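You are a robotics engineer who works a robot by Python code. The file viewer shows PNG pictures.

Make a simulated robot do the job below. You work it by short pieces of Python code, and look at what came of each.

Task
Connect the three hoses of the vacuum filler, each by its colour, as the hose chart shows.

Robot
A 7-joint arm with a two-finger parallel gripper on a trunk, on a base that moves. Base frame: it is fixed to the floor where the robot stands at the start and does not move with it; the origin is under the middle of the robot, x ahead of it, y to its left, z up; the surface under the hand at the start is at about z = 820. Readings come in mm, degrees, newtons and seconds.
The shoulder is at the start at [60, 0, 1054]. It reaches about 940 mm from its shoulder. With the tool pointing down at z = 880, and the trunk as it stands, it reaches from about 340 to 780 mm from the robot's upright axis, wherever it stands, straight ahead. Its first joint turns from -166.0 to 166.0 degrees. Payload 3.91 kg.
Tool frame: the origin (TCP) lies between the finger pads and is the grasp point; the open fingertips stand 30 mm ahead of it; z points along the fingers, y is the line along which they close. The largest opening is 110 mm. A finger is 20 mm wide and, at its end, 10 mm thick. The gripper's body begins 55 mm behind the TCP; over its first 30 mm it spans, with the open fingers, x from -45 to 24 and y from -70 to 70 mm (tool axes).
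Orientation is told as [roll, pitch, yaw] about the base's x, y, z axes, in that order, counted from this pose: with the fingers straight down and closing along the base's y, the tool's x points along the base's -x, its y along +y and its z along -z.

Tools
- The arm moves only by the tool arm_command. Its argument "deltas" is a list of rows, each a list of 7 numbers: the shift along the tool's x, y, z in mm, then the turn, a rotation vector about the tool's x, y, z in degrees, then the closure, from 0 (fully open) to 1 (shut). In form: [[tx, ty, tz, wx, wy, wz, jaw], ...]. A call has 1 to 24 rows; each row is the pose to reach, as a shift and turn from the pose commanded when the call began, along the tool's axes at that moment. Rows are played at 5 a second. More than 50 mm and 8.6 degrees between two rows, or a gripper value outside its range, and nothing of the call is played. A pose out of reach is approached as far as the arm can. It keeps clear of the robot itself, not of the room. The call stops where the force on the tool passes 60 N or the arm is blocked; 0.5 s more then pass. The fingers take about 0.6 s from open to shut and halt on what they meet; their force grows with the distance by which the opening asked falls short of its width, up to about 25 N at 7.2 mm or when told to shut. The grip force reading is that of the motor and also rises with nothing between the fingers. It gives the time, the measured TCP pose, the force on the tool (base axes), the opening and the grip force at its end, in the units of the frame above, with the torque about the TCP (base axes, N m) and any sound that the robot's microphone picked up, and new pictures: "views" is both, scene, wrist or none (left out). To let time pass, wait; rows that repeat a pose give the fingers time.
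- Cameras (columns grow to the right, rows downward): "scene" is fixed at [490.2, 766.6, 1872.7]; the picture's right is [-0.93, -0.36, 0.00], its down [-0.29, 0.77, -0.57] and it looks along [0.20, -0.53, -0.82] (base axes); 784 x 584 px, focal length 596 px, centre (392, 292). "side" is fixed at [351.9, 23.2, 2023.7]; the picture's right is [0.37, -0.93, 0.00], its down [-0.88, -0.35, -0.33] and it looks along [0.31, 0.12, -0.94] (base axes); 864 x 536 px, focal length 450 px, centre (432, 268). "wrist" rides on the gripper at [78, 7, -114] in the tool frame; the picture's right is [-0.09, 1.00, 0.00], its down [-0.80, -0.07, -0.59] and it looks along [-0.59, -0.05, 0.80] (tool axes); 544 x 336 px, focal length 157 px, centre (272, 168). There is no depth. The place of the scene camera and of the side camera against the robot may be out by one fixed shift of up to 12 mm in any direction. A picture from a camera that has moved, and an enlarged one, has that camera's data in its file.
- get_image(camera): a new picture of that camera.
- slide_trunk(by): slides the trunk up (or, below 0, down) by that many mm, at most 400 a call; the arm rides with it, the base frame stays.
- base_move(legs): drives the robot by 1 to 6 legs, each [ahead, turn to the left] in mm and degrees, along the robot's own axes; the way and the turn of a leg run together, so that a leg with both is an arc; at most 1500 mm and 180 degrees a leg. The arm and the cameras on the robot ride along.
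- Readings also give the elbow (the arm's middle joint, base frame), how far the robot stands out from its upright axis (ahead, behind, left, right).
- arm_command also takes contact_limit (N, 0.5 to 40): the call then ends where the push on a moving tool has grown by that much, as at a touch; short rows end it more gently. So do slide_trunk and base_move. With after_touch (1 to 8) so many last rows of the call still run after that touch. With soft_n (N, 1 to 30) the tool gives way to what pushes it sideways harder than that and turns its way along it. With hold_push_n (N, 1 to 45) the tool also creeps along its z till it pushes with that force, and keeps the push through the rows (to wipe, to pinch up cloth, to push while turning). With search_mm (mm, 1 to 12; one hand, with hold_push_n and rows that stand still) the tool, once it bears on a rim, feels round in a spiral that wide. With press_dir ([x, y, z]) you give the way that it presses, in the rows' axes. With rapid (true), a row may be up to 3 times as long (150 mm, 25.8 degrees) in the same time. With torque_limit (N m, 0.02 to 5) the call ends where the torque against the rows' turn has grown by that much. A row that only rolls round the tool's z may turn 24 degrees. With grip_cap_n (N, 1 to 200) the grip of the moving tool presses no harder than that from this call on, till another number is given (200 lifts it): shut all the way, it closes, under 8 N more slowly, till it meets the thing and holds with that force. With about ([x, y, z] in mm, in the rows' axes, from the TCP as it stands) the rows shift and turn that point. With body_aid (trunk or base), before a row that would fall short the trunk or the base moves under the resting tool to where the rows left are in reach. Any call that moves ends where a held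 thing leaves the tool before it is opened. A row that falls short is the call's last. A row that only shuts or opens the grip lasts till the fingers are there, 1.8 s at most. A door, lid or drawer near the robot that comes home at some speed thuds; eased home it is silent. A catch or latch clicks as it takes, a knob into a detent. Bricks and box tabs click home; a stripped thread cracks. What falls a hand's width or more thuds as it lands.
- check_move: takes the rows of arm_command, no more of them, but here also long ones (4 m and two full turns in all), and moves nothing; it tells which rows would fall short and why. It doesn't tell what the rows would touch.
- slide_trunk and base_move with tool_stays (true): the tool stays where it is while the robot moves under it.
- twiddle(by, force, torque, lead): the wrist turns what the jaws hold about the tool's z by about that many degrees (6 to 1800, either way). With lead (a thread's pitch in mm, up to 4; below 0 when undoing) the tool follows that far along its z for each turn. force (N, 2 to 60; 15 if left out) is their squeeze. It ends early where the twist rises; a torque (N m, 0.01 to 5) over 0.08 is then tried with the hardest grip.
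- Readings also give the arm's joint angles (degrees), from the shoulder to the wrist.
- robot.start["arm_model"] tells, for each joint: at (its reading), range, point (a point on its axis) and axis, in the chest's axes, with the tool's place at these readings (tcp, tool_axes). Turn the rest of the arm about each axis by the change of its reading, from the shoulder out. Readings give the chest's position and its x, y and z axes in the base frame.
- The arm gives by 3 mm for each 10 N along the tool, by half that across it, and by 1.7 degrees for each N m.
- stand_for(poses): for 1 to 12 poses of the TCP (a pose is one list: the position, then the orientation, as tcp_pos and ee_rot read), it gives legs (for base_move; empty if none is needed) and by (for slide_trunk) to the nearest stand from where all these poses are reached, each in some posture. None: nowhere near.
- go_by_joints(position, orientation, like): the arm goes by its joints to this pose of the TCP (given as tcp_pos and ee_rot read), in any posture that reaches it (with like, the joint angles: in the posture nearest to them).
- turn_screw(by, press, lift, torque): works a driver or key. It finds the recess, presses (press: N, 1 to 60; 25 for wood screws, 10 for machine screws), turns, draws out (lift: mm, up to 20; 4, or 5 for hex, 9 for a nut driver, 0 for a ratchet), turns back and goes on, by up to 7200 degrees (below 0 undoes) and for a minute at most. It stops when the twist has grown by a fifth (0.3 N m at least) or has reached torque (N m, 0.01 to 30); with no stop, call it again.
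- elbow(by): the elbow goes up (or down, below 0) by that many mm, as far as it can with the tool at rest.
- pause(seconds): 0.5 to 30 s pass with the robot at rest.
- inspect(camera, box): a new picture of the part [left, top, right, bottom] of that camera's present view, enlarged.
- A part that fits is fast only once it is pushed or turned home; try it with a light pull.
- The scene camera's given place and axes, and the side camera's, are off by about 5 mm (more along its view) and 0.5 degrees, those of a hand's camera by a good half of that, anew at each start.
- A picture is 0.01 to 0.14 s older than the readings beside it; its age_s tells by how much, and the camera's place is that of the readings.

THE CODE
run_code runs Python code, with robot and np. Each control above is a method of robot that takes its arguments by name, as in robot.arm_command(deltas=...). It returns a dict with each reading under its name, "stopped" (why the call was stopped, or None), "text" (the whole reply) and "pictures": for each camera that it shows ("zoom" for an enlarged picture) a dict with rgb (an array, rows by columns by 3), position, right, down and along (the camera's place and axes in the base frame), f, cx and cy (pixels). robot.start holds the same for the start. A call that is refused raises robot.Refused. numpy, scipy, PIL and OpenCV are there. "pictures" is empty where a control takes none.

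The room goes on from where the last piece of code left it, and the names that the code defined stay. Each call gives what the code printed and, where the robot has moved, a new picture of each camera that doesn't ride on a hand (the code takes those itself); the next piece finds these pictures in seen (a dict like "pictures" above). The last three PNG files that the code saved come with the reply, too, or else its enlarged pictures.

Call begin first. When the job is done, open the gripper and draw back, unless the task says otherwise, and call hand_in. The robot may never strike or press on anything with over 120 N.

Request:
begin()

```text
The code runs in /workdir/runs/start0.
time: 0.0
tcp_pos: [279.2, -218.3, 1204.1]
ee_rot: [-0.1, 0.0, -0.1]
wrist_force: [0.1, 0.6, -0.1]
wrist_torque: [-0.01, 0.0, 0.02]
width: 110.1
grasp_force: 0.0
joint angles: [12.3, -13.8, -26.3, 112.1, -6.2, 80.3, -36.9]
elbow: [-0.2, -2.4, 1430.8]
trunk travel left (down, up): [-499.0, 111.0]
robot x, y, heading: [-0.5, 1.2, 0.1]
stands out: [333.0, 250.0, 258.0, 288.0]
chest position: [0.3, -0.3, 1053.6]
chest axes: [[1.0, 0.0, 0.0], [0.0, 1.0, 0.0], [0.0, 0.0, 1.0]]
at 0 s; pictures: scene, side
```

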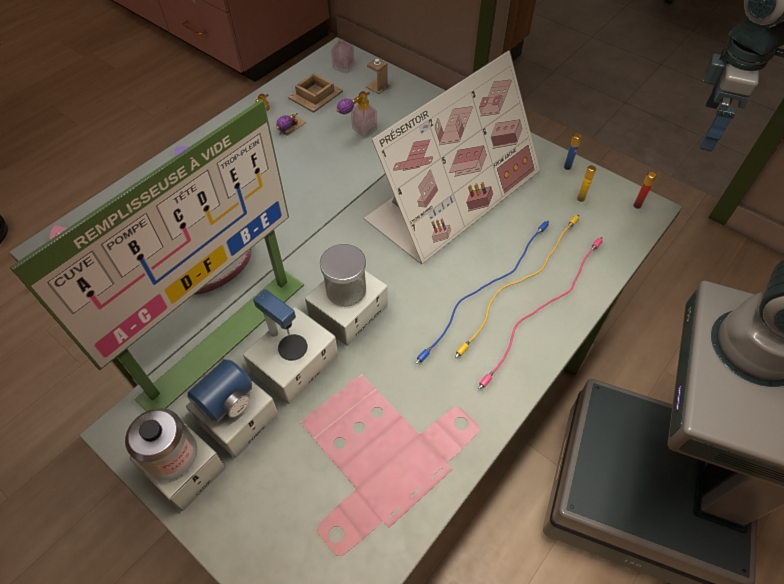

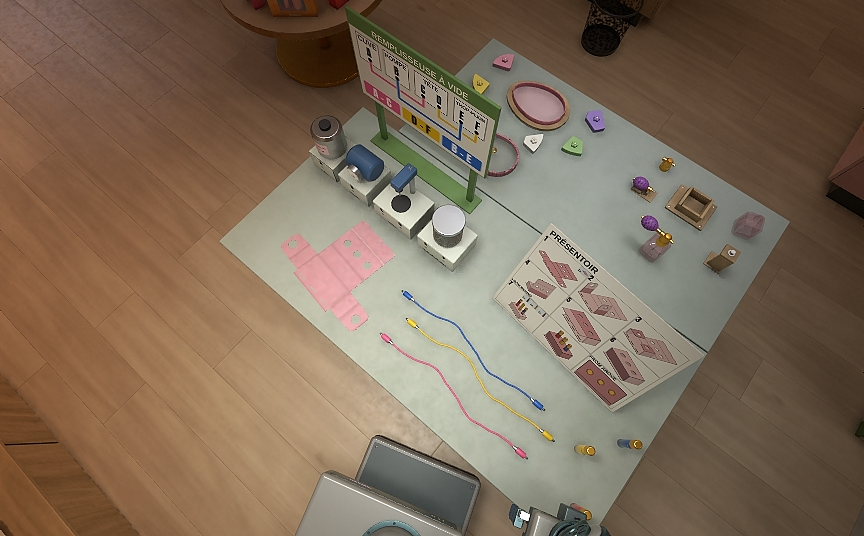

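```python
print(robot.start.keys())
print(robot.start['arm_model'])
from PIL import Image
def save(p,name):
    Image.fromarray(np.asarray(p['rgb']).astype(np.uint8)).save(name)
r=robot.inspect(camera='scene',box=[0,90,300,400]);save(r['pictures']['zoom'],'a.png')
r=robot.inspect(camera='scene',box=[110,230,410,520]);save(r['pictures']['zoom'],'b.png')
r=robot.inspect(camera='side',box=[290,100,500,290]);save(r['pictures']['zoom'],'c.png')
print({k:v for k,v in r['pictures']['zoom'].items() if k!='rgb'}, r['pictures']['zoom']['rgb'].shape)
```

```text
dict_keys(['stopped', 'text', 'time', 'tcp_pos', 'ee_rot', 'wrist_force', 'wrist_torque', 'width', 'grasp_force', 'joint angles', 'elbow', 'trunk travel left (down, up)', 'robot x, y, heading', 'stands out', 'chest position', 'chest axes', 'pictures', 'arm_model'])
{'at': [12.26, -13.83, -26.29, 112.14, -6.16, 80.32, -36.88], 'range': [[-164.0, 164.0], [-84.0, 118.0], [-147.0, 147.0], [2.0, 147.0], [-164.0, 164.0], [-115.0, 115.0], [-172.0, 172.0]], 'point': [[60.0, 0.0, -159.9], [60.0, 0.0, 0.1], [33.4, 5.8, 110.8], [-0.1, -4.1, 377.2], [90.8, -77.3, 395.4], [278.6, -218.1, 355.6], [278.6, -218.1, 285.6]], 'axis': [[0.0, 0.0, -1.0], [0.2124, 0.9772, 0.0], [-0.2335, 0.0507, 0.971], [0.6107, 0.7848, 0.1059], [0.7889, -0.5913, -0.1675], [0.5998, 0.8002, 0.0001], [0.0006, -0.0003, -1.0]], 'slides': [False, False, False, False, False, False, False], 'tcp': [278.7, -218.1, 150.6], 'tool_axes': [[-1.0, -0.0004, -0.0006], [-0.0004, 1.0, -0.0003], [0.0006, -0.0003, -1.0]]}
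{'position': array([ 351.9,   23.2, 2023.7]), 'right': array([ 0.367 , -0.9302,  0.    ]), 'down': array([-0.8772, -0.3461, -0.3326]), 'along': array([ 0.3094,  0.1221, -0.9431]), 'f': 1270.4, 'cx': 536.4, 'cy': 473.9, 'age_s': 0.057} (536, 864, 3)
at 0 s; pictures: a.png, b.png, c.png
```

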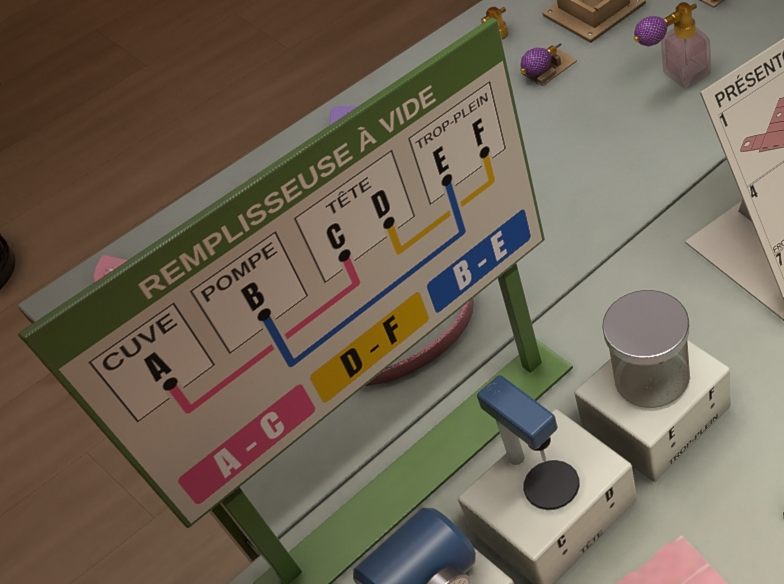

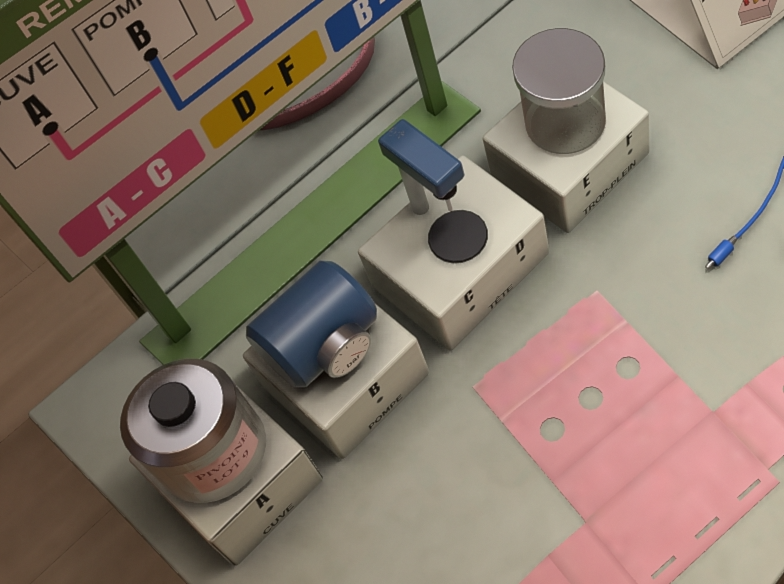

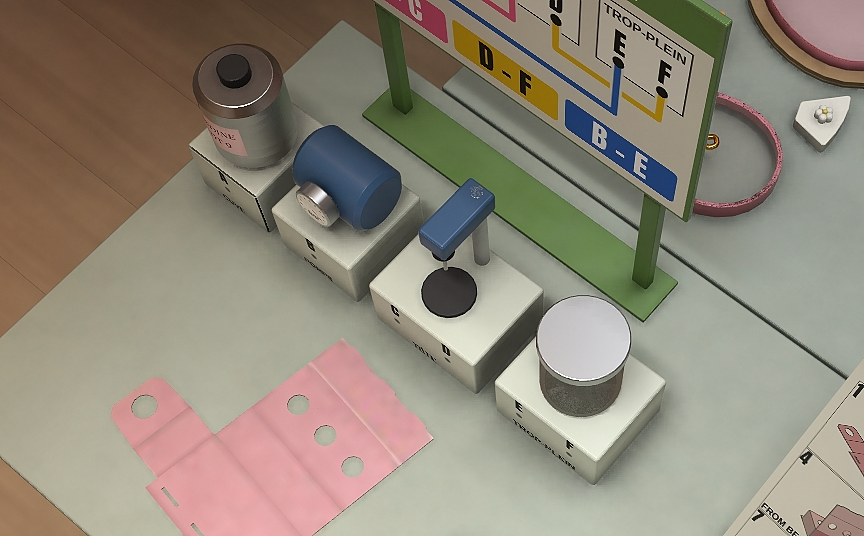

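```python
r=robot.inspect(camera='scene',box=[400,310,520,400]);save(r['pictures']['zoom'],'a.png')
r=robot.inspect(camera='scene',box=[510,190,630,280]);save(r['pictures']['zoom'],'b.png')
r=robot.inspect(camera='scene',box=[270,280,400,400]);save(r['pictures']['zoom'],'c.png')
```

```text
at 0 s; pictures: a.png, b.png, c.png
```

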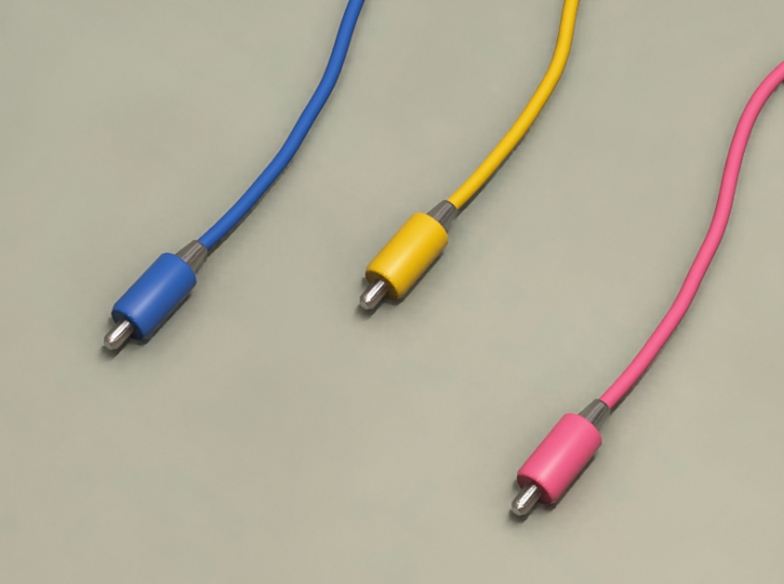

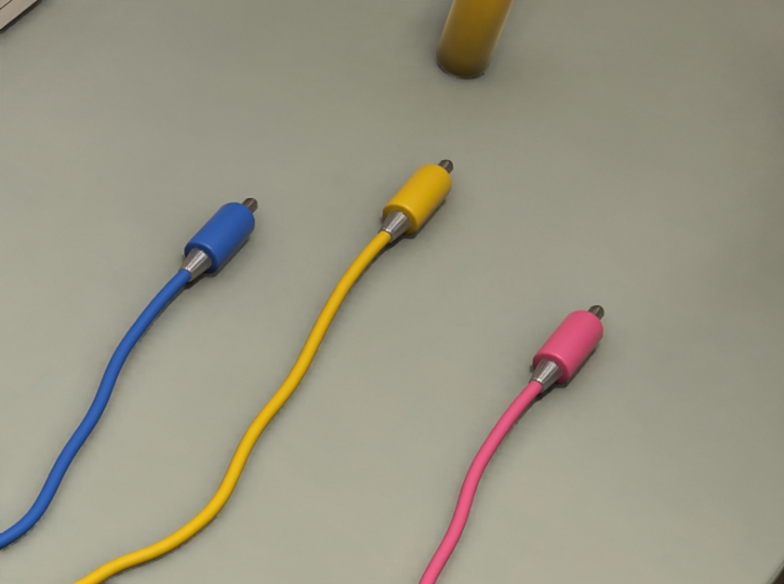

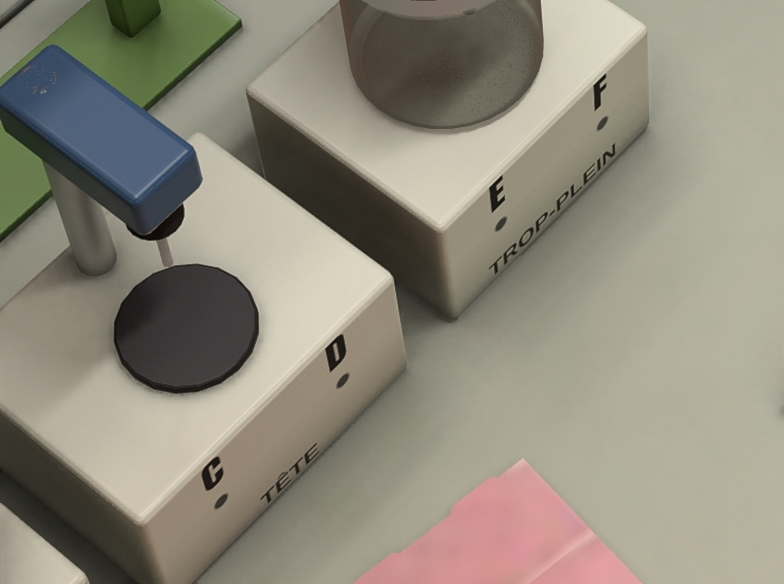

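```python
import cv2
from scipy.spatial.transform import Rotation as Rot
def ray(p,u,v):
    d=np.array(p['along'])+np.array(p['right'])*(u-p['cx'])/p['f']+np.array(p['down'])*(v-p['cy'])/p['f']
    return np.array(p['position'],float),d/np.linalg.norm(d)
def onz(p,u,v,z):
    o,d=ray(p,u,v); return o+d*(z-o[2])/d[2]
def proj(p,X):
    q=np.array(X,float)-p['position']
    z=q@p['along']; return np.array([p['cx']+p['f']*(q@p['right'])/z,p['cy']+p['f']*(q@p['down'])/z])
def tri(rays):
    A=np.zeros((3,3));b=np.zeros(3)
    for o,d in rays:
        M=np.eye(3)-np.outer(d,d);A+=M;b+=M@o
    X=np.linalg.solve(A,b)
    return X,[float(np.linalg.norm(np.cross(X-o,d))) for o,d in rays]
def zoom(cam,box,name=None):
    p=robot.inspect(camera=cam,box=[int(b) for b in box])['pictures']['zoom']
    if name: save(p,name)
    return p
np.set_printoptions(precision=1,suppress=True)
z1=zoom('scene',[270,280,400,400])
z2=zoom('side',[365,190,495,275],'a.png')
z3=zoom('side',[295,130,425,215],'b.png')
z4=zoom('scene',[150,400,300,520],'c.png')
```

```text
at 0 s; pictures: a.png, b.png, c.png
```

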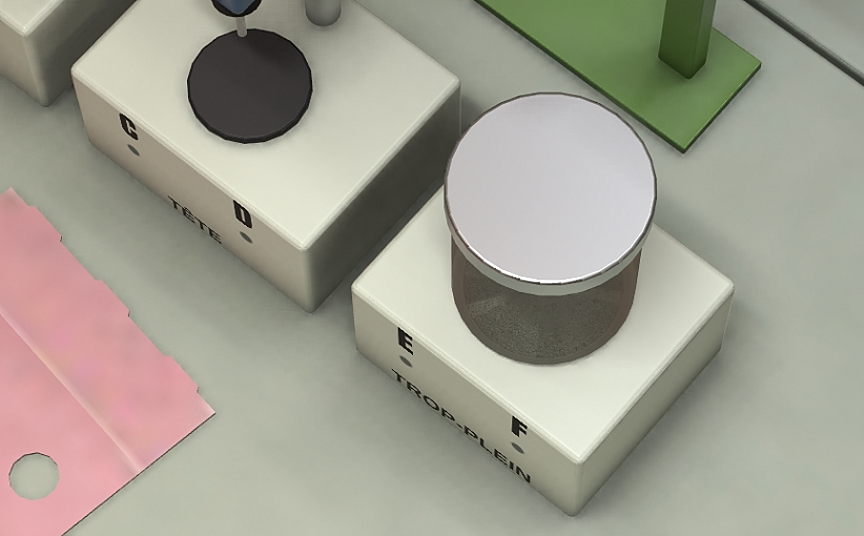

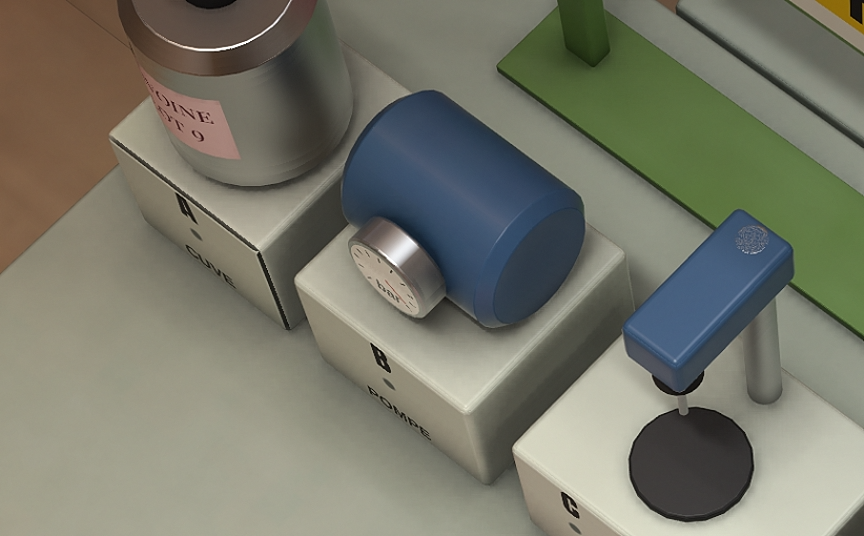

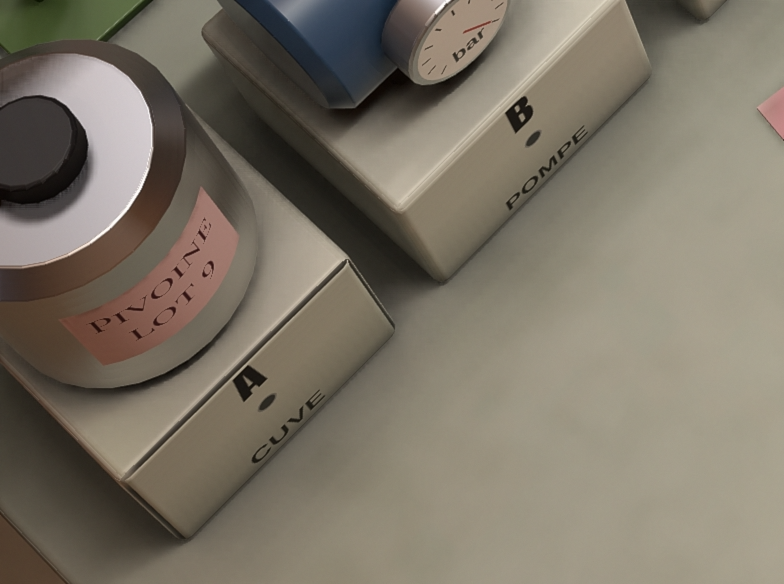

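```python
obs={'A':[(z4,267,402),(z3,196,235)],'B':[(z4,533,138),(z3,390,384)],'C':[(z1,221,501),(z2,133,150)],'D':[(z1,342,380),(z2,246,237)],'E':[(z1,501,224),(z2,405,361)],'F':[(z1,602,123),(z2,517,448)],
'cornerEtop':[(z1,441,230),(z2,353,287)],'cornerEbot':[(z1,454,320),(z2,358,349)],'cornerFtop':[(z1,646,28),(z2,581,460)],'cornerFbot':[(z1,648,128),(z2,573,516)],'cornerDtop':[(z1,391,275),(z2,304,248)],'cornerDbot':[(z1,405,370),(z2,312,312)]}
P0={}
for k,o in obs.items():
    X,e=tri([ray(*a) for a in o]);P0[k]=X;print(k,X,np.round(e,1))
z5=zoom('side',[360,275,480,355],'a.png')
z6=zoom('side',[480,385,600,470],'b.png')
z7=zoom('scene',[400,310,520,400]);z8=zoom('scene',[510,190,630,280])
```

```text
A [910.1 597.4 850.9] [3.6 3.6]
B [870.2 477.9 851.4] [4.5 4.5]
C [832.5 368.  852.8] [4.9 4.9]
D [811.1 303.2 852.8] [5.2 5.2]
E [780.6 214.1 853.2] [5.8 5.8]
F [760.4 153.2 853.1] [6. 6.]
cornerEtop [792.6 242.8 885.7] [5.7 5.7]
cornerEbot [792.3 242.9 813.9] [6.3 6.3]
cornerFtop [752.9 122.3 886.1] [6.7 6.7]
cornerFbot [752.8 122.8 811. ] [7.2 7.2]
cornerDtop [802.  269.4 886.8] [5.3 5.3]
cornerDbot [802.8 270.2 810.6] [6.3 6.3]
at 0 s; pictures: a.png, b.png
```

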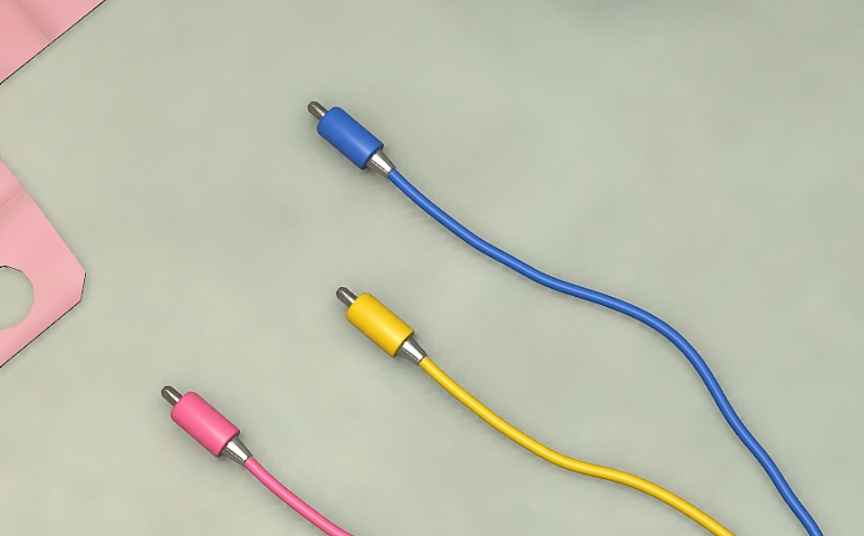

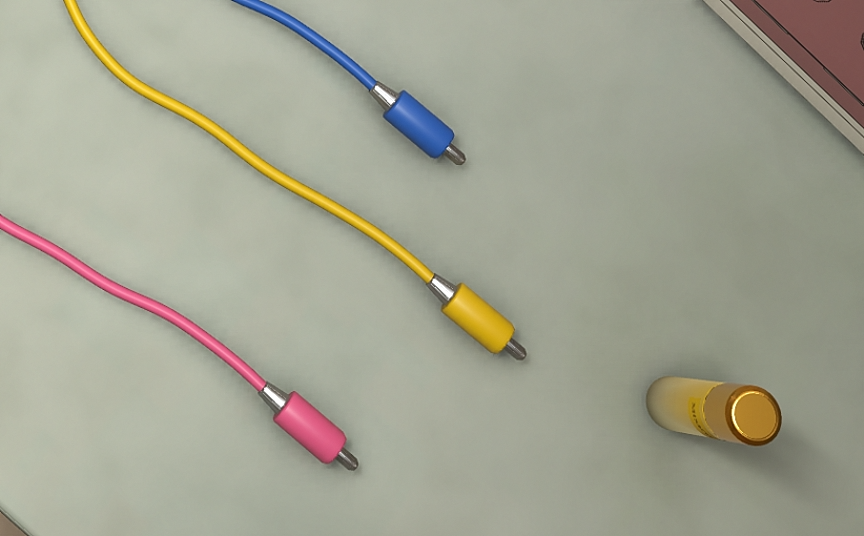

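```python
obs={'b1tip':[(z7,106,346),(z5,310,104)],'b1back':[(z7,203,247),(z5,391,172)],
'y1tip':[(z7,363,306),(z5,338,290)],'y1back':[(z7,453,206),(z5,423,359)],
'p1tip':[(z7,515,512),(z5,164,389)],'p1back':[(z7,605,405),(z5,247,461)],
'b2tip':[(z8,254,200),(z6,464,163)],'b2back':[(z8,187,273),(z6,374,87)],
'y2tip':[(z8,450,162),(z6,525,358)],'y2back':[(z8,386,235),(z6,432,279)],
'p2tip':[(z8,601,307),(z6,357,469)],'p2back':[(z8,535,385),(z6,264,388)]}
for k,o in obs.items():
    X,e=tri([ray(*a) for a in o]);P0[k]=X;print(k,X,np.round(e,1), [onz(*a,828) for a in o])
sc=robot.start['pictures']['scene'];sd=robot.start['pictures']['side']
for k,(a,b) in {'tblFR':((680,208),None),'tblBL':((81,436),(362,107)),'tblFL':(None,(220,241)),'fe1':((404,583),(500,492)),'pres1':((422,263),(494,299)),'pres2':((540,173),(613,411)),'lipb':((569,167),(621,443)),'lipy':((583,199),(578,449)),'lipr':((638,206),None)}.items():
    print(k, None if a is None else onz(sc,*a,820), None if b is None else onz(sd,*b,820))
for k,(a,b) in {'chartTL':((13,265),(346,8)),'chartTR':((265,104),(501,108)),'chartBL':((98,370),(362,89)),'chartBR':((288,218),(484,177)),'presTL':((372,139),(550,223)),'presTR':((510,52),(706,352))}.items():
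    print(k,tri([ray(sc,*a),ray(sd,*b)]))
```

```text
b1tip [648.4 233.8 818.7] [5.8 5.8] [array([641.3, 240. , 828. ]), array([652. , 231.5, 828. ])]
b1back [632.5 191.3 820.4] [6.7 6.7] [array([624.9, 197.2, 828. ]), array([637.5, 189.4, 828. ])]
y1tip [579.5 192.7 819. ] [6.2 6.2] [array([572.7, 199.2, 828. ]), array([584. , 190.6, 828. ])]
y1back [564.6 149.8 820.8] [7.1 7.1] [array([557.2, 155.9, 828. ]), array([570.4, 148. , 828. ])]
p1tip [516.5 242.4 818.4] [6.1 6.1] [array([510.3, 248.6, 828. ]), array([521.1, 239.8, 828. ])]
p1back [501.4 199.7 820.5] [6.5 6.5] [array([494.9, 205.2, 828. ]), array([506.8, 197.5, 828. ])]
b2tip [ 485.9 -229.6  818. ] [7.8 7.8] [array([ 478.4, -217.7,  828. ]), array([ 492.5, -229.1,  828. ])]
b2back [ 500.7 -186.8  818.6] [7.9 7.9] [array([ 493. , -175.8,  828. ]), array([ 507.3, -186.7,  828. ])]
y2tip [ 423.7 -273.5  817.3] [8.2 8.2] [array([ 416.6, -260.6,  828. ]), array([ 431.1, -272.5,  828. ])]
y2back [ 438.5 -230.5  817.4] [8.2 8.2] [array([ 431.2, -218.2,  828. ]), array([ 445.7, -230. ,  828. ])]
p2tip [ 360.8 -223.7  817.9] [7.9 7.9] [array([ 354.4, -212.3,  828. ]), array([ 368.4, -223.2,  828. ])]
p2back [ 375.8 -180.9  817.1] [7.6 7.6] [array([ 369.7, -169.3,  828. ]), array([ 383. , -180.5,  828. ])]
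tblFR [ 196.6 -375.8  820. ] None
tblBL [1166.6  596.5  820. ] [1178.5  593.4  820. ]
tblFL None [598.6 780.5 820. ]
fe1 [527.6 614.7 820. ] [ 274.2 -183.7  820. ]
pres1 [713.5  -3.3 820. ] [725.1 -13.9 820. ]
pres2 [ 532.7 -371.9  820. ] [ 556.6 -392.   820. ]
lipb [ 469.8 -418.5  820. ] [ 489.4 -429.   820. ]
lipy [ 416.7 -322.7  820. ] [ 436.6 -333.   820. ]
lipr [ 290.5 -346.8  820. ] None
chartTL (array([1090.1,  517.8, 1280.1]), [0.16509113040326645, 0.1650911304035206])
chartTR (array([ 958.3,  116.2, 1272.5]), [7.993445787392681, 7.993445787392772])
chartBL (array([1093.6,  525.6, 1013.3]), [5.792687840174069, 5.7926878401741835])
chartBR (array([ 957. ,  121.4, 1008.9]), [6.733853911824682, 6.733853911824527])
presTL (array([ 855.5,  -66.1, 1082.5]), [5.895232207154277, 5.895232207154423])
presTR (array([ 684. , -450. , 1079.4]), [13.847570822315618, 13.847570822315328])
at 0 s; pictures: none, as the robot has not moved
```

```python
w=robot.get_image(camera='wrist')['pictures']['wrist'];save(w,'a.png')
print({k:v for k,v in w.items() if k!='rgb'})
zoom('scene',[634,0,784,170],'b.png')
zoom('scene',[484,260,784,584],'c.png')
nv=np.array([0.946,-0.324,0]);tv=np.array([0.324,0.946,0])
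def nt(X): return np.array([X@nv,X@tv,X[2]])
print('leg',nt(onz(sc,572,372,0)))
for uv in [(0,365),(60,445),(140,536)]: print('wood',nt(onz(sd,*uv,0)),nt(onz(sd,*uv,800)))
print('post',nt(onz(sc,718,222,0)))
```

```text
{'position': array([ 200.7, -210.6, 1315.8]), 'right': array([ 0.1,  1. , -0. ]), 'down': array([ 0.8, -0.1,  0.6]), 'along': array([ 0.6, -0.1, -0.8]), 'f': 157.0, 'cx': 272.0, 'cy': 168.0, 'age_s': 0.036}
leg [ 338.4 -243.3    0. ]
wood [-719.  1759.6    0. ] [-306.1 1117.7  800. ]
wood [-738.9 1274.4    0. ] [-318.2  824.3  800. ]
wood [-729.1  748.3    0. ] [-312.3  506.2  800. ]
post [  225.5 -1235.2     0. ]
at 0 s; pictures: a.png, b.png, c.png
```

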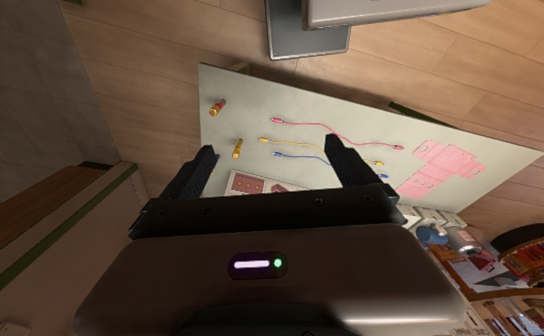

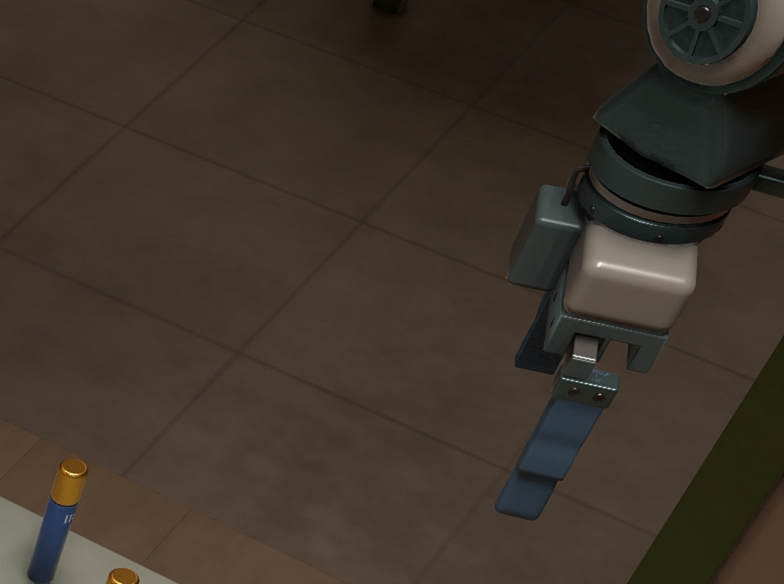

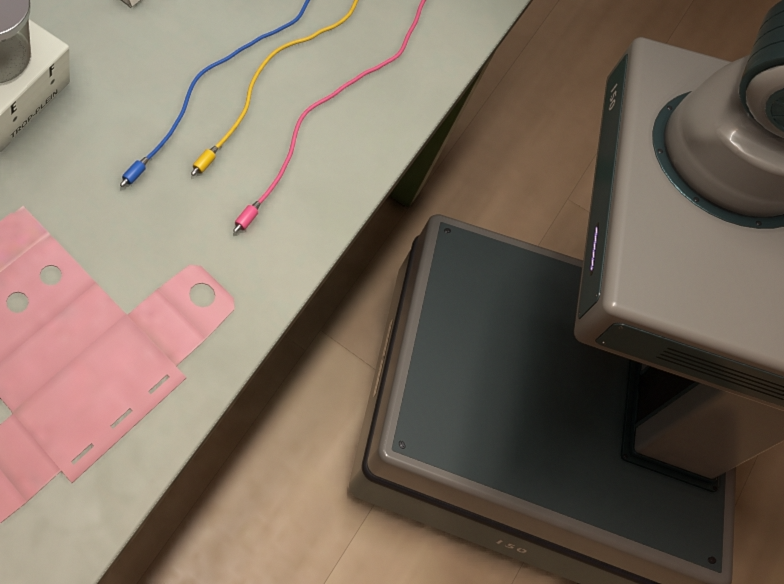

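```python
R0=np.diag([-1.,1,-1])
def e2R(e): return Rot.from_euler('xyz',e,degrees=True).as_matrix()@R0
def R2e(R): return Rot.from_matrix(R@R0).as_euler('xyz',degrees=True)
S={'r':robot.start}
def upd(r):
    S['r']=r;return r
def pose(): return np.array(S['r']['tcp_pos'],float),e2R(S['r']['ee_rot'])
def brief(r=None):
    r=r or S['r']
    print('t',r['time'],'pos',np.array(r['tcp_pos']),'nt',nt(np.array(r['tcp_pos'])),'rot',np.array(r['ee_rot']),'F',np.array(r['wrist_force']),'w',r['width'],'g',r['grasp_force'],'q',np.array(r['joint angles']),'stop',r['stopped'])
S['jaw']=0.
def rows_to(wps,step=40,astep=7,jaw=None):
    p0,Ra=pose();rows=[];p,R=p0,Ra
    j=S['jaw'] if jaw is None else jaw
    for (p1,R1) in wps:
        p1=np.array(p1,float)
        rv=Rot.from_matrix(R.T@R1).as_rotvec()
        n=int(max(1,np.ceil(np.linalg.norm(p1-p)/step),np.ceil(np.degrees(np.linalg.norm(rv))/astep)))
        for i in range(1,n+1):
            pi=p+(p1-p)*i/n;Ri=R@Rot.from_rotvec(rv*i/n).as_matrix()
            rows.append((pi,Ri,j))
        p,R=p1,R1
    return rows
def rel(rows,p0,Ra):
    return [list(map(float,Ra.T@(pi-p0)))+list(map(float,Rot.from_matrix(Ra.T@Ri).as_rotvec(degrees=True)))+[float(j)] for pi,Ri,j in rows]
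def go(wps,step=40,astep=7,jaw=None,check=True,**kw):
    rows=rows_to(wps,step,astep,jaw)
    if jaw is not None:S['jaw']=jaw
    p0,Ra=pose()
    while rows:
        ch,rows=rows[:24],rows[24:]
        d=rel(ch,p0,Ra)
        r=upd(robot.arm_command(deltas=d,**kw))
        if r['stopped']:
            print('STOP',r['text']);break
        p0,Ra=ch[-1][:2]
    return r
def chk(wps):
    p0,Ra=pose()
    return robot.check_move(deltas=rel([(np.array(p,float),R,S['jaw']) for p,R in wps],p0,Ra))['text']
def wrist(name=None):
    w=robot.get_image(camera='wrist')['pictures']['wrist']
    if name: Image.fromarray(w['rgb']).resize((1088,672),Image.LANCZOS).save(name)
    return w
zoom('side',[0,300,380,536],'a.png')
p,R=pose()
print(chk([(p+[0,200,60],e2R([0,0,60])),(p+[0,400,60],e2R([0,0,120]))]))
print(chk([(p+[0,200,60],e2R([0,0,0])),(p+[0,450,60],e2R([0,30,0]))]))
```

```text
every row is in reach
every row is in reach
at 0 s; pictures: scene, side, a.png
```

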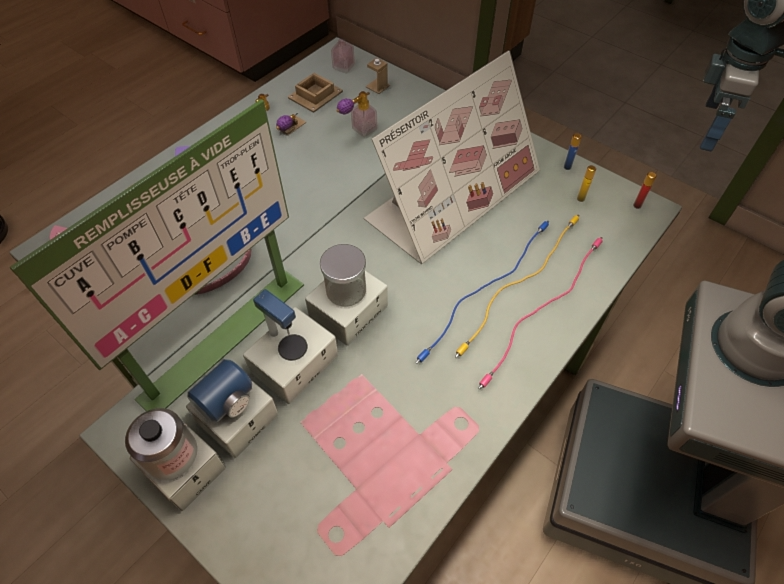

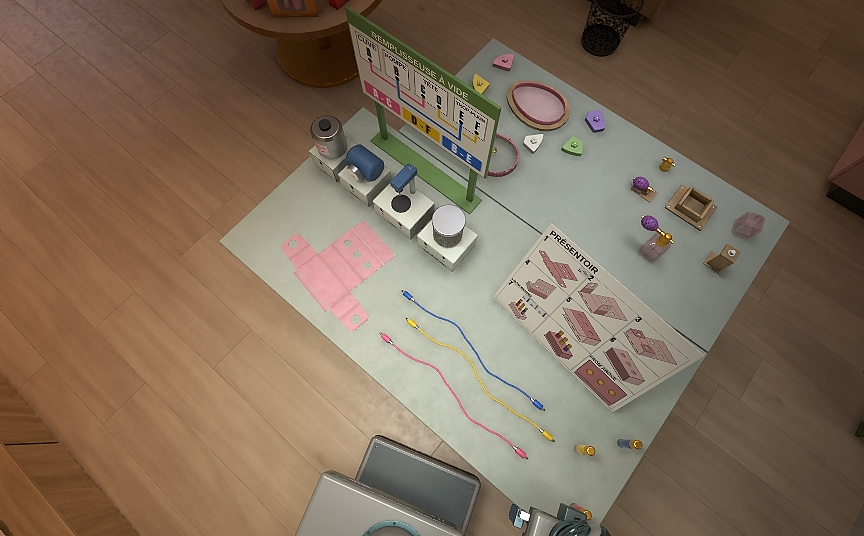

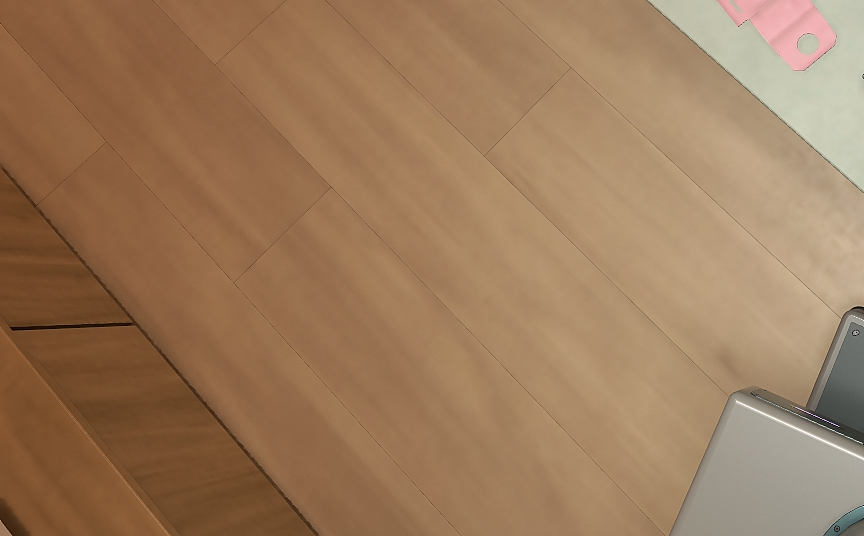

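```python
r=go([([300,0,1230],e2R([0,0,40])),([280,100,1230],e2R([0,0,90]))]);brief();print(r['text'])
w=wrist('a.png')
```

```text
t 3.2 pos [ 278.9  101.2 1230.2] nt [ 231.1  186.1 1230.2] rot [-0.2  0.  90.3] F [-0.2 -0.4 -0.1] w 110.1 g 0.1 q [-21.  -22.7   2.4 116.1   0.9  86.5 -67.1] stop None
time: 3.2
tcp_pos: [278.9, 101.2, 1230.2]
ee_rot: [-0.2, 0.0, 90.3]
wrist_force: [-0.2, -0.4, -0.1]
wrist_torque: [0.03, 0.03, 0.0]
width: 110.1
grasp_force: 0.1
joint angles: [-21.0, -22.7, 2.4, 116.1, 0.9, 86.5, -67.1]
elbow: [-45.2, -38.1, 1418.4]
joints allow a turn about the tool's z of: [150.0, -180.0]
trunk travel left (down, up): [-499.0, 111.0]
robot x, y, heading: [-0.5, 1.2, 0.1]
stands out: [349.0, 250.0, 258.0, 258.0]
chest position: [0.5, -0.1, 1053.6]
chest axes: [[1.0, 0.0, -0.0002], [0.0, 1.0, -0.0002], [0.0002, 0.0002, 1.0]]
at 3 s; pictures: scene, side, a.png
```

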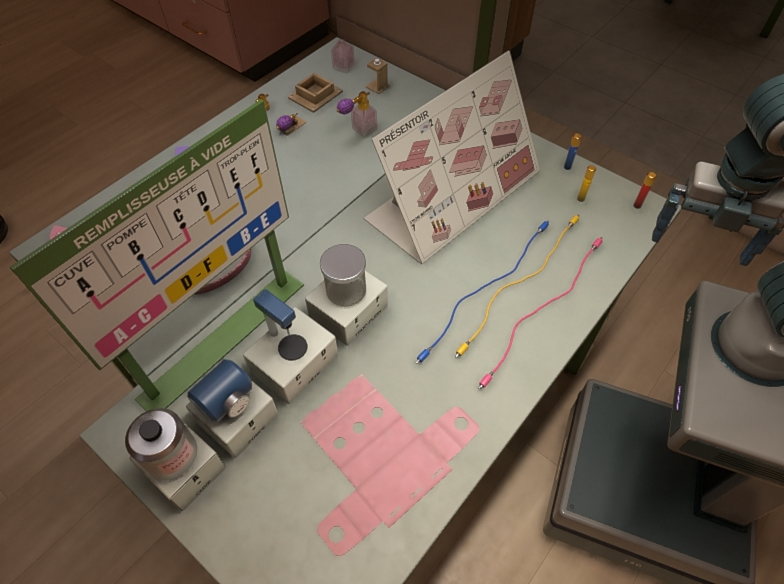

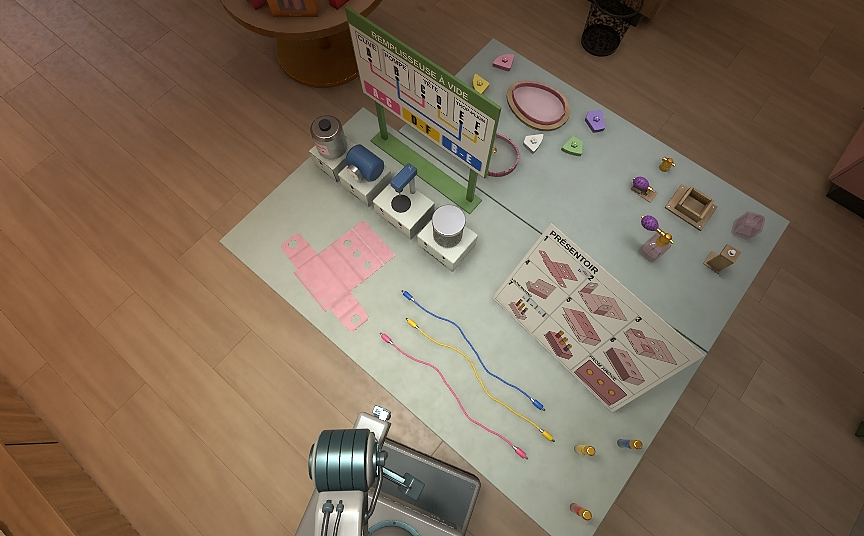

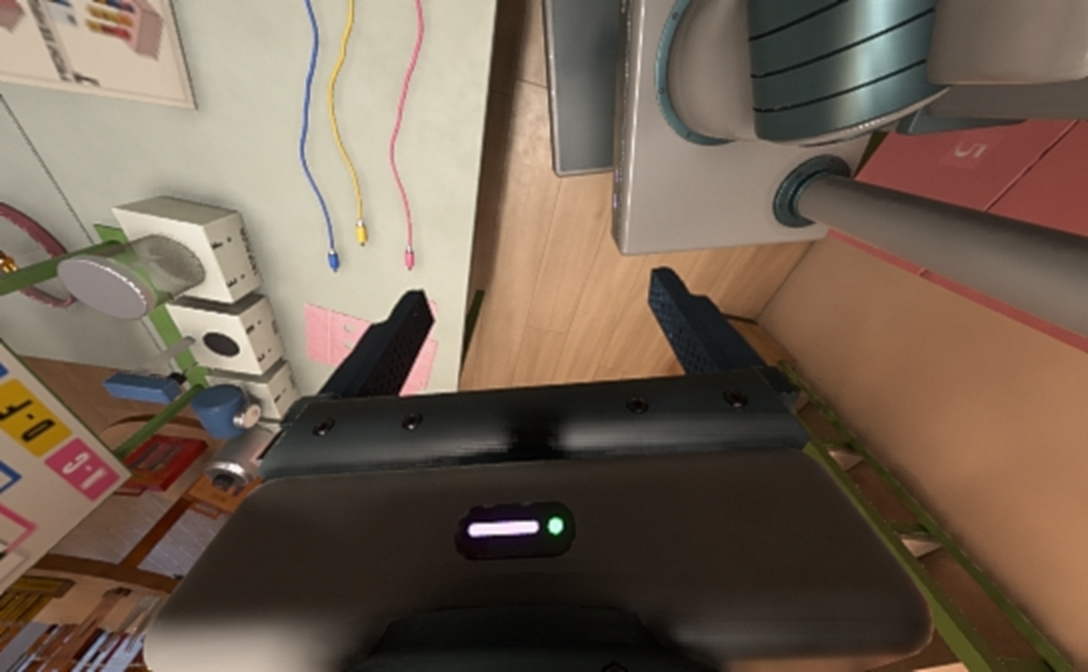

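```python
for uv in [(760,318),(810,245),(735,312),(480,292)]: print(uv,nt(onz(w,uv[0]/2,uv[1]/2,0)))
print('base corners',[tri([ray(sc,*a),ray(sd,*b)]) for a,b in [((565,516),(374,435)),((591,380),(481,481)),((668,446),(324,472))]])
def W(n,t,z): return n*nv+t*tv+np.array([0,0,z])
HEAD=np.degrees(np.arctan2(nv[1],nv[0]));print(HEAD)
def TR(yaw,tilt): # yaw relative to n; tilt = fingers lean forward
    return e2R([0,-tilt,HEAD+yaw])
print(TR(0,40)[:,2],TR(0,40)[:,0])
for k in P0: print(k,nt(P0[k]))
poses=[list(W(620,863,885))+list(R2e(TR(0,35))),list(W(620,394,885))+list(R2e(TR(0,35))),list(W(536,390,850))+list(R2e(TR(90,35))),list(W(408,360,850))+list(R2e(TR(90,35))),list(W(450,150,850))+list(R2e(TR(-90,35)))]
print(robot.stand_for(poses=[[float(x) for x in p] for p in poses])['text'])
```

```text
(760, 318) [-1029.5   690.7     0. ]
(810, 245) [-996.8  306.     0. ]
(735, 312) [-884.9  690.4    0. ]
(480, 292) [372.6 893.6   0. ]
base corners [(array([225.3, 219.8, 228.2]), [20.838263474316747, 20.838263474316786]), (array([ 227.8, -206.9,  220.7]), [17.06303658493857, 17.063036584938473]), (array([157.9, 230.7, 819.6]), [0.28157890637732186, 0.2815789063772723])]
-18.906060997216503
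[ 0.6 -0.2 -0.8] [-0.7  0.2 -0.6]
A [667.4 860.  850.9]
B [668.4 734.1 851.4]
C [668.3 617.8 852.8]
D [669.  549.6 852.8]
E [669.1 455.5 853.2]
F [669.7 391.3 853.1]
cornerEtop [671.2 486.5 885.7]
cornerEbot [670.8 486.5 813.9]
cornerFtop [672.6 359.6 886.1]
cornerFbot [672.3 360.1 811. ]
cornerDtop [671.4 514.7 886.8]
cornerDbot [671.9 515.7 810.6]
b1tip [537.7 431.2 818.7]
b1back [536.4 385.9 820.4]
y1tip [485.8 370.1 819. ]
y1back [485.6 324.7 820.8]
p1tip [410.  396.7 818.4]
p1back [409.6 351.3 820.5]
b2tip [534.  -59.8 818. ]
b2back [534.2 -14.5 818.6]
y2tip [ 489.5 -121.4  817.3]
y2back [489.5 -76.  817.4]
p2tip [413.8 -94.7 817.9]
p2back [414.1 -49.3 817.1]
legs: [[0.0, 59.0], [437.3, 0.0], [0.0, -59.0]]
by: 0.0
at 3 s; pictures: scene, side
```

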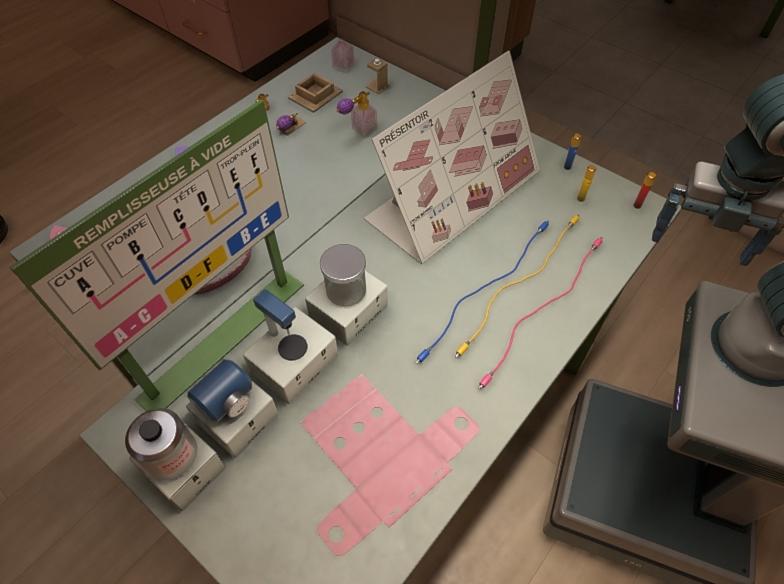

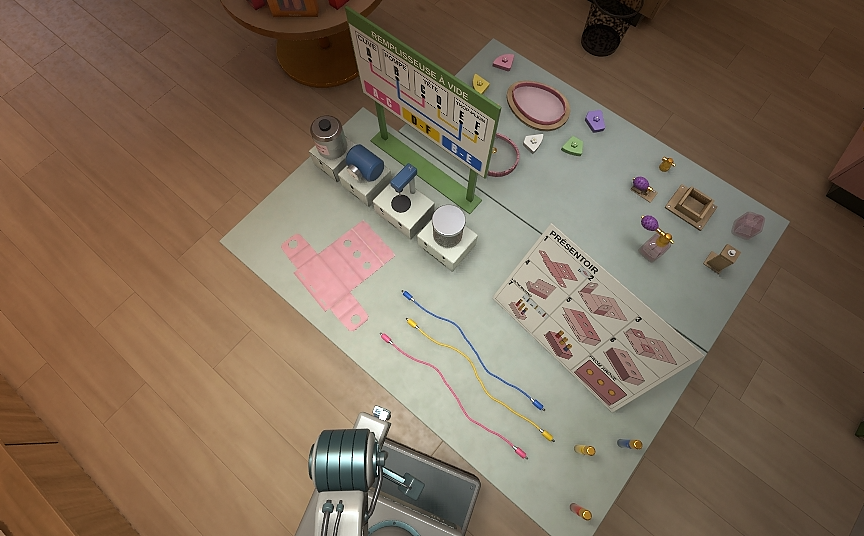

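```python
r=go([([300,0,1230],e2R([0,0,20]))])
r=upd(robot.base_move(legs=[[-100,0]]));print(r['stopped'],r['robot x, y, heading'])
tg=W(-40,520,0);x,y,h=r['robot x, y, heading']
d=tg[:2]-[x,y];a=np.degrees(np.arctan2(d[1],d[0]))
r=upd(robot.base_move(legs=[[0,float(a-h)],[float(np.linalg.norm(d)),0],[0,float(HEAD-a)]]));print(r['text'])
```

```text
None [-95.3, 0.2, 0.1]
time: 16.7
tcp_pos: [419.2, 397.4, 1229.3]
ee_rot: [0.0, 0.1, -0.2]
wrist_force: [-0.4, 0.3, 0.0]
wrist_torque: [0.01, 0.0, 0.0]
width: 110.1
grasp_force: 0.1
joint angles: [0.2, -22.7, -0.2, 116.4, 0.0, 86.5, -20.3]
elbow: [91.5, 518.8, 1421.6]
trunk travel left (down, up): [-499.0, 111.0]
robot x, y, heading: [139.8, 504.7, -20.4]
stands out: [347.0, 257.0, 258.0, 258.0]
chest position: [140.8, 502.8, 1054.6]
chest axes: [[0.9388, -0.3443, -0.0001], [0.3443, 0.9388, -0.0001], [0.0001, 0.0, 1.0]]
at 17 s; pictures: scene, side
```

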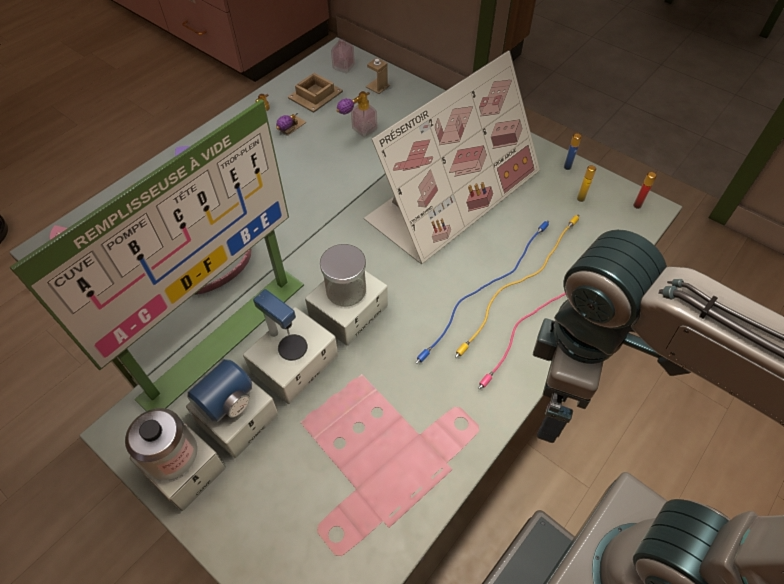

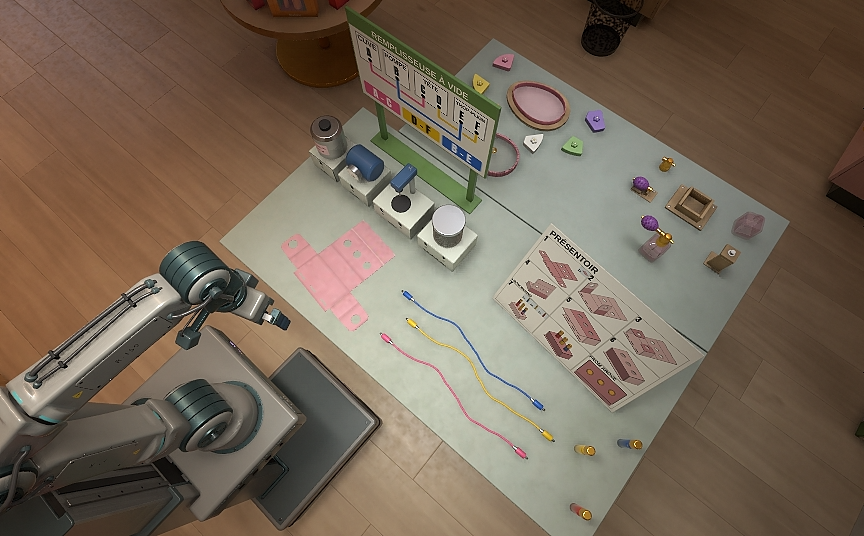

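```python
print(chk([(W(450,430,1050),TR(0,30)),(W(570,425,910),TR(0,30)),(W(640,860,880),TR(0,30)),(W(536,390,850),TR(90,30))]))
r=go([(W(450,430,1050),TR(0,30)),(W(570,425,915),TR(0,30))],jaw=0.0);brief()
w=wrist('a.png')
for k in 'ABCDEF': print(k,proj(w,P0[k]+[0,0,9]))
zz=zoom('wrist',[200,100,340,190],'b.png')
print({k:v for k,v in zz.items() if k!='rgb'},zz['rgb'].shape)
```

```text
every row is in reach
t 19.6 pos [677.9 217.8 915.5] nt [570.7 425.7 915.5] rot [  0.1 -29.7 -18.9] F [-0.4  0.6  0.3] w 110.1 g 0.1 q [ 13.1  30.3   2.9 116.   44.8   6.6 -55.6] stop None
A [577.6 135.7]
B [483.3 143.3]
C [402.  150.1]
D [355.6 153.8]
E [294.2 158.6]
F [253.7 161.7]
{'position': array([563.9, 263.9, 973.8]), 'right': array([0.4, 0.9, 0. ]), 'down': array([ 0.4, -0.2,  0.9]), 'along': array([ 0.8, -0.3, -0.4]), 'f': 586.1, 'cx': 279.5, 'cy': 253.9, 'age_s': 0.039} (336, 544, 3)
at 20 s; pictures: scene, side, a.png, b.png
```

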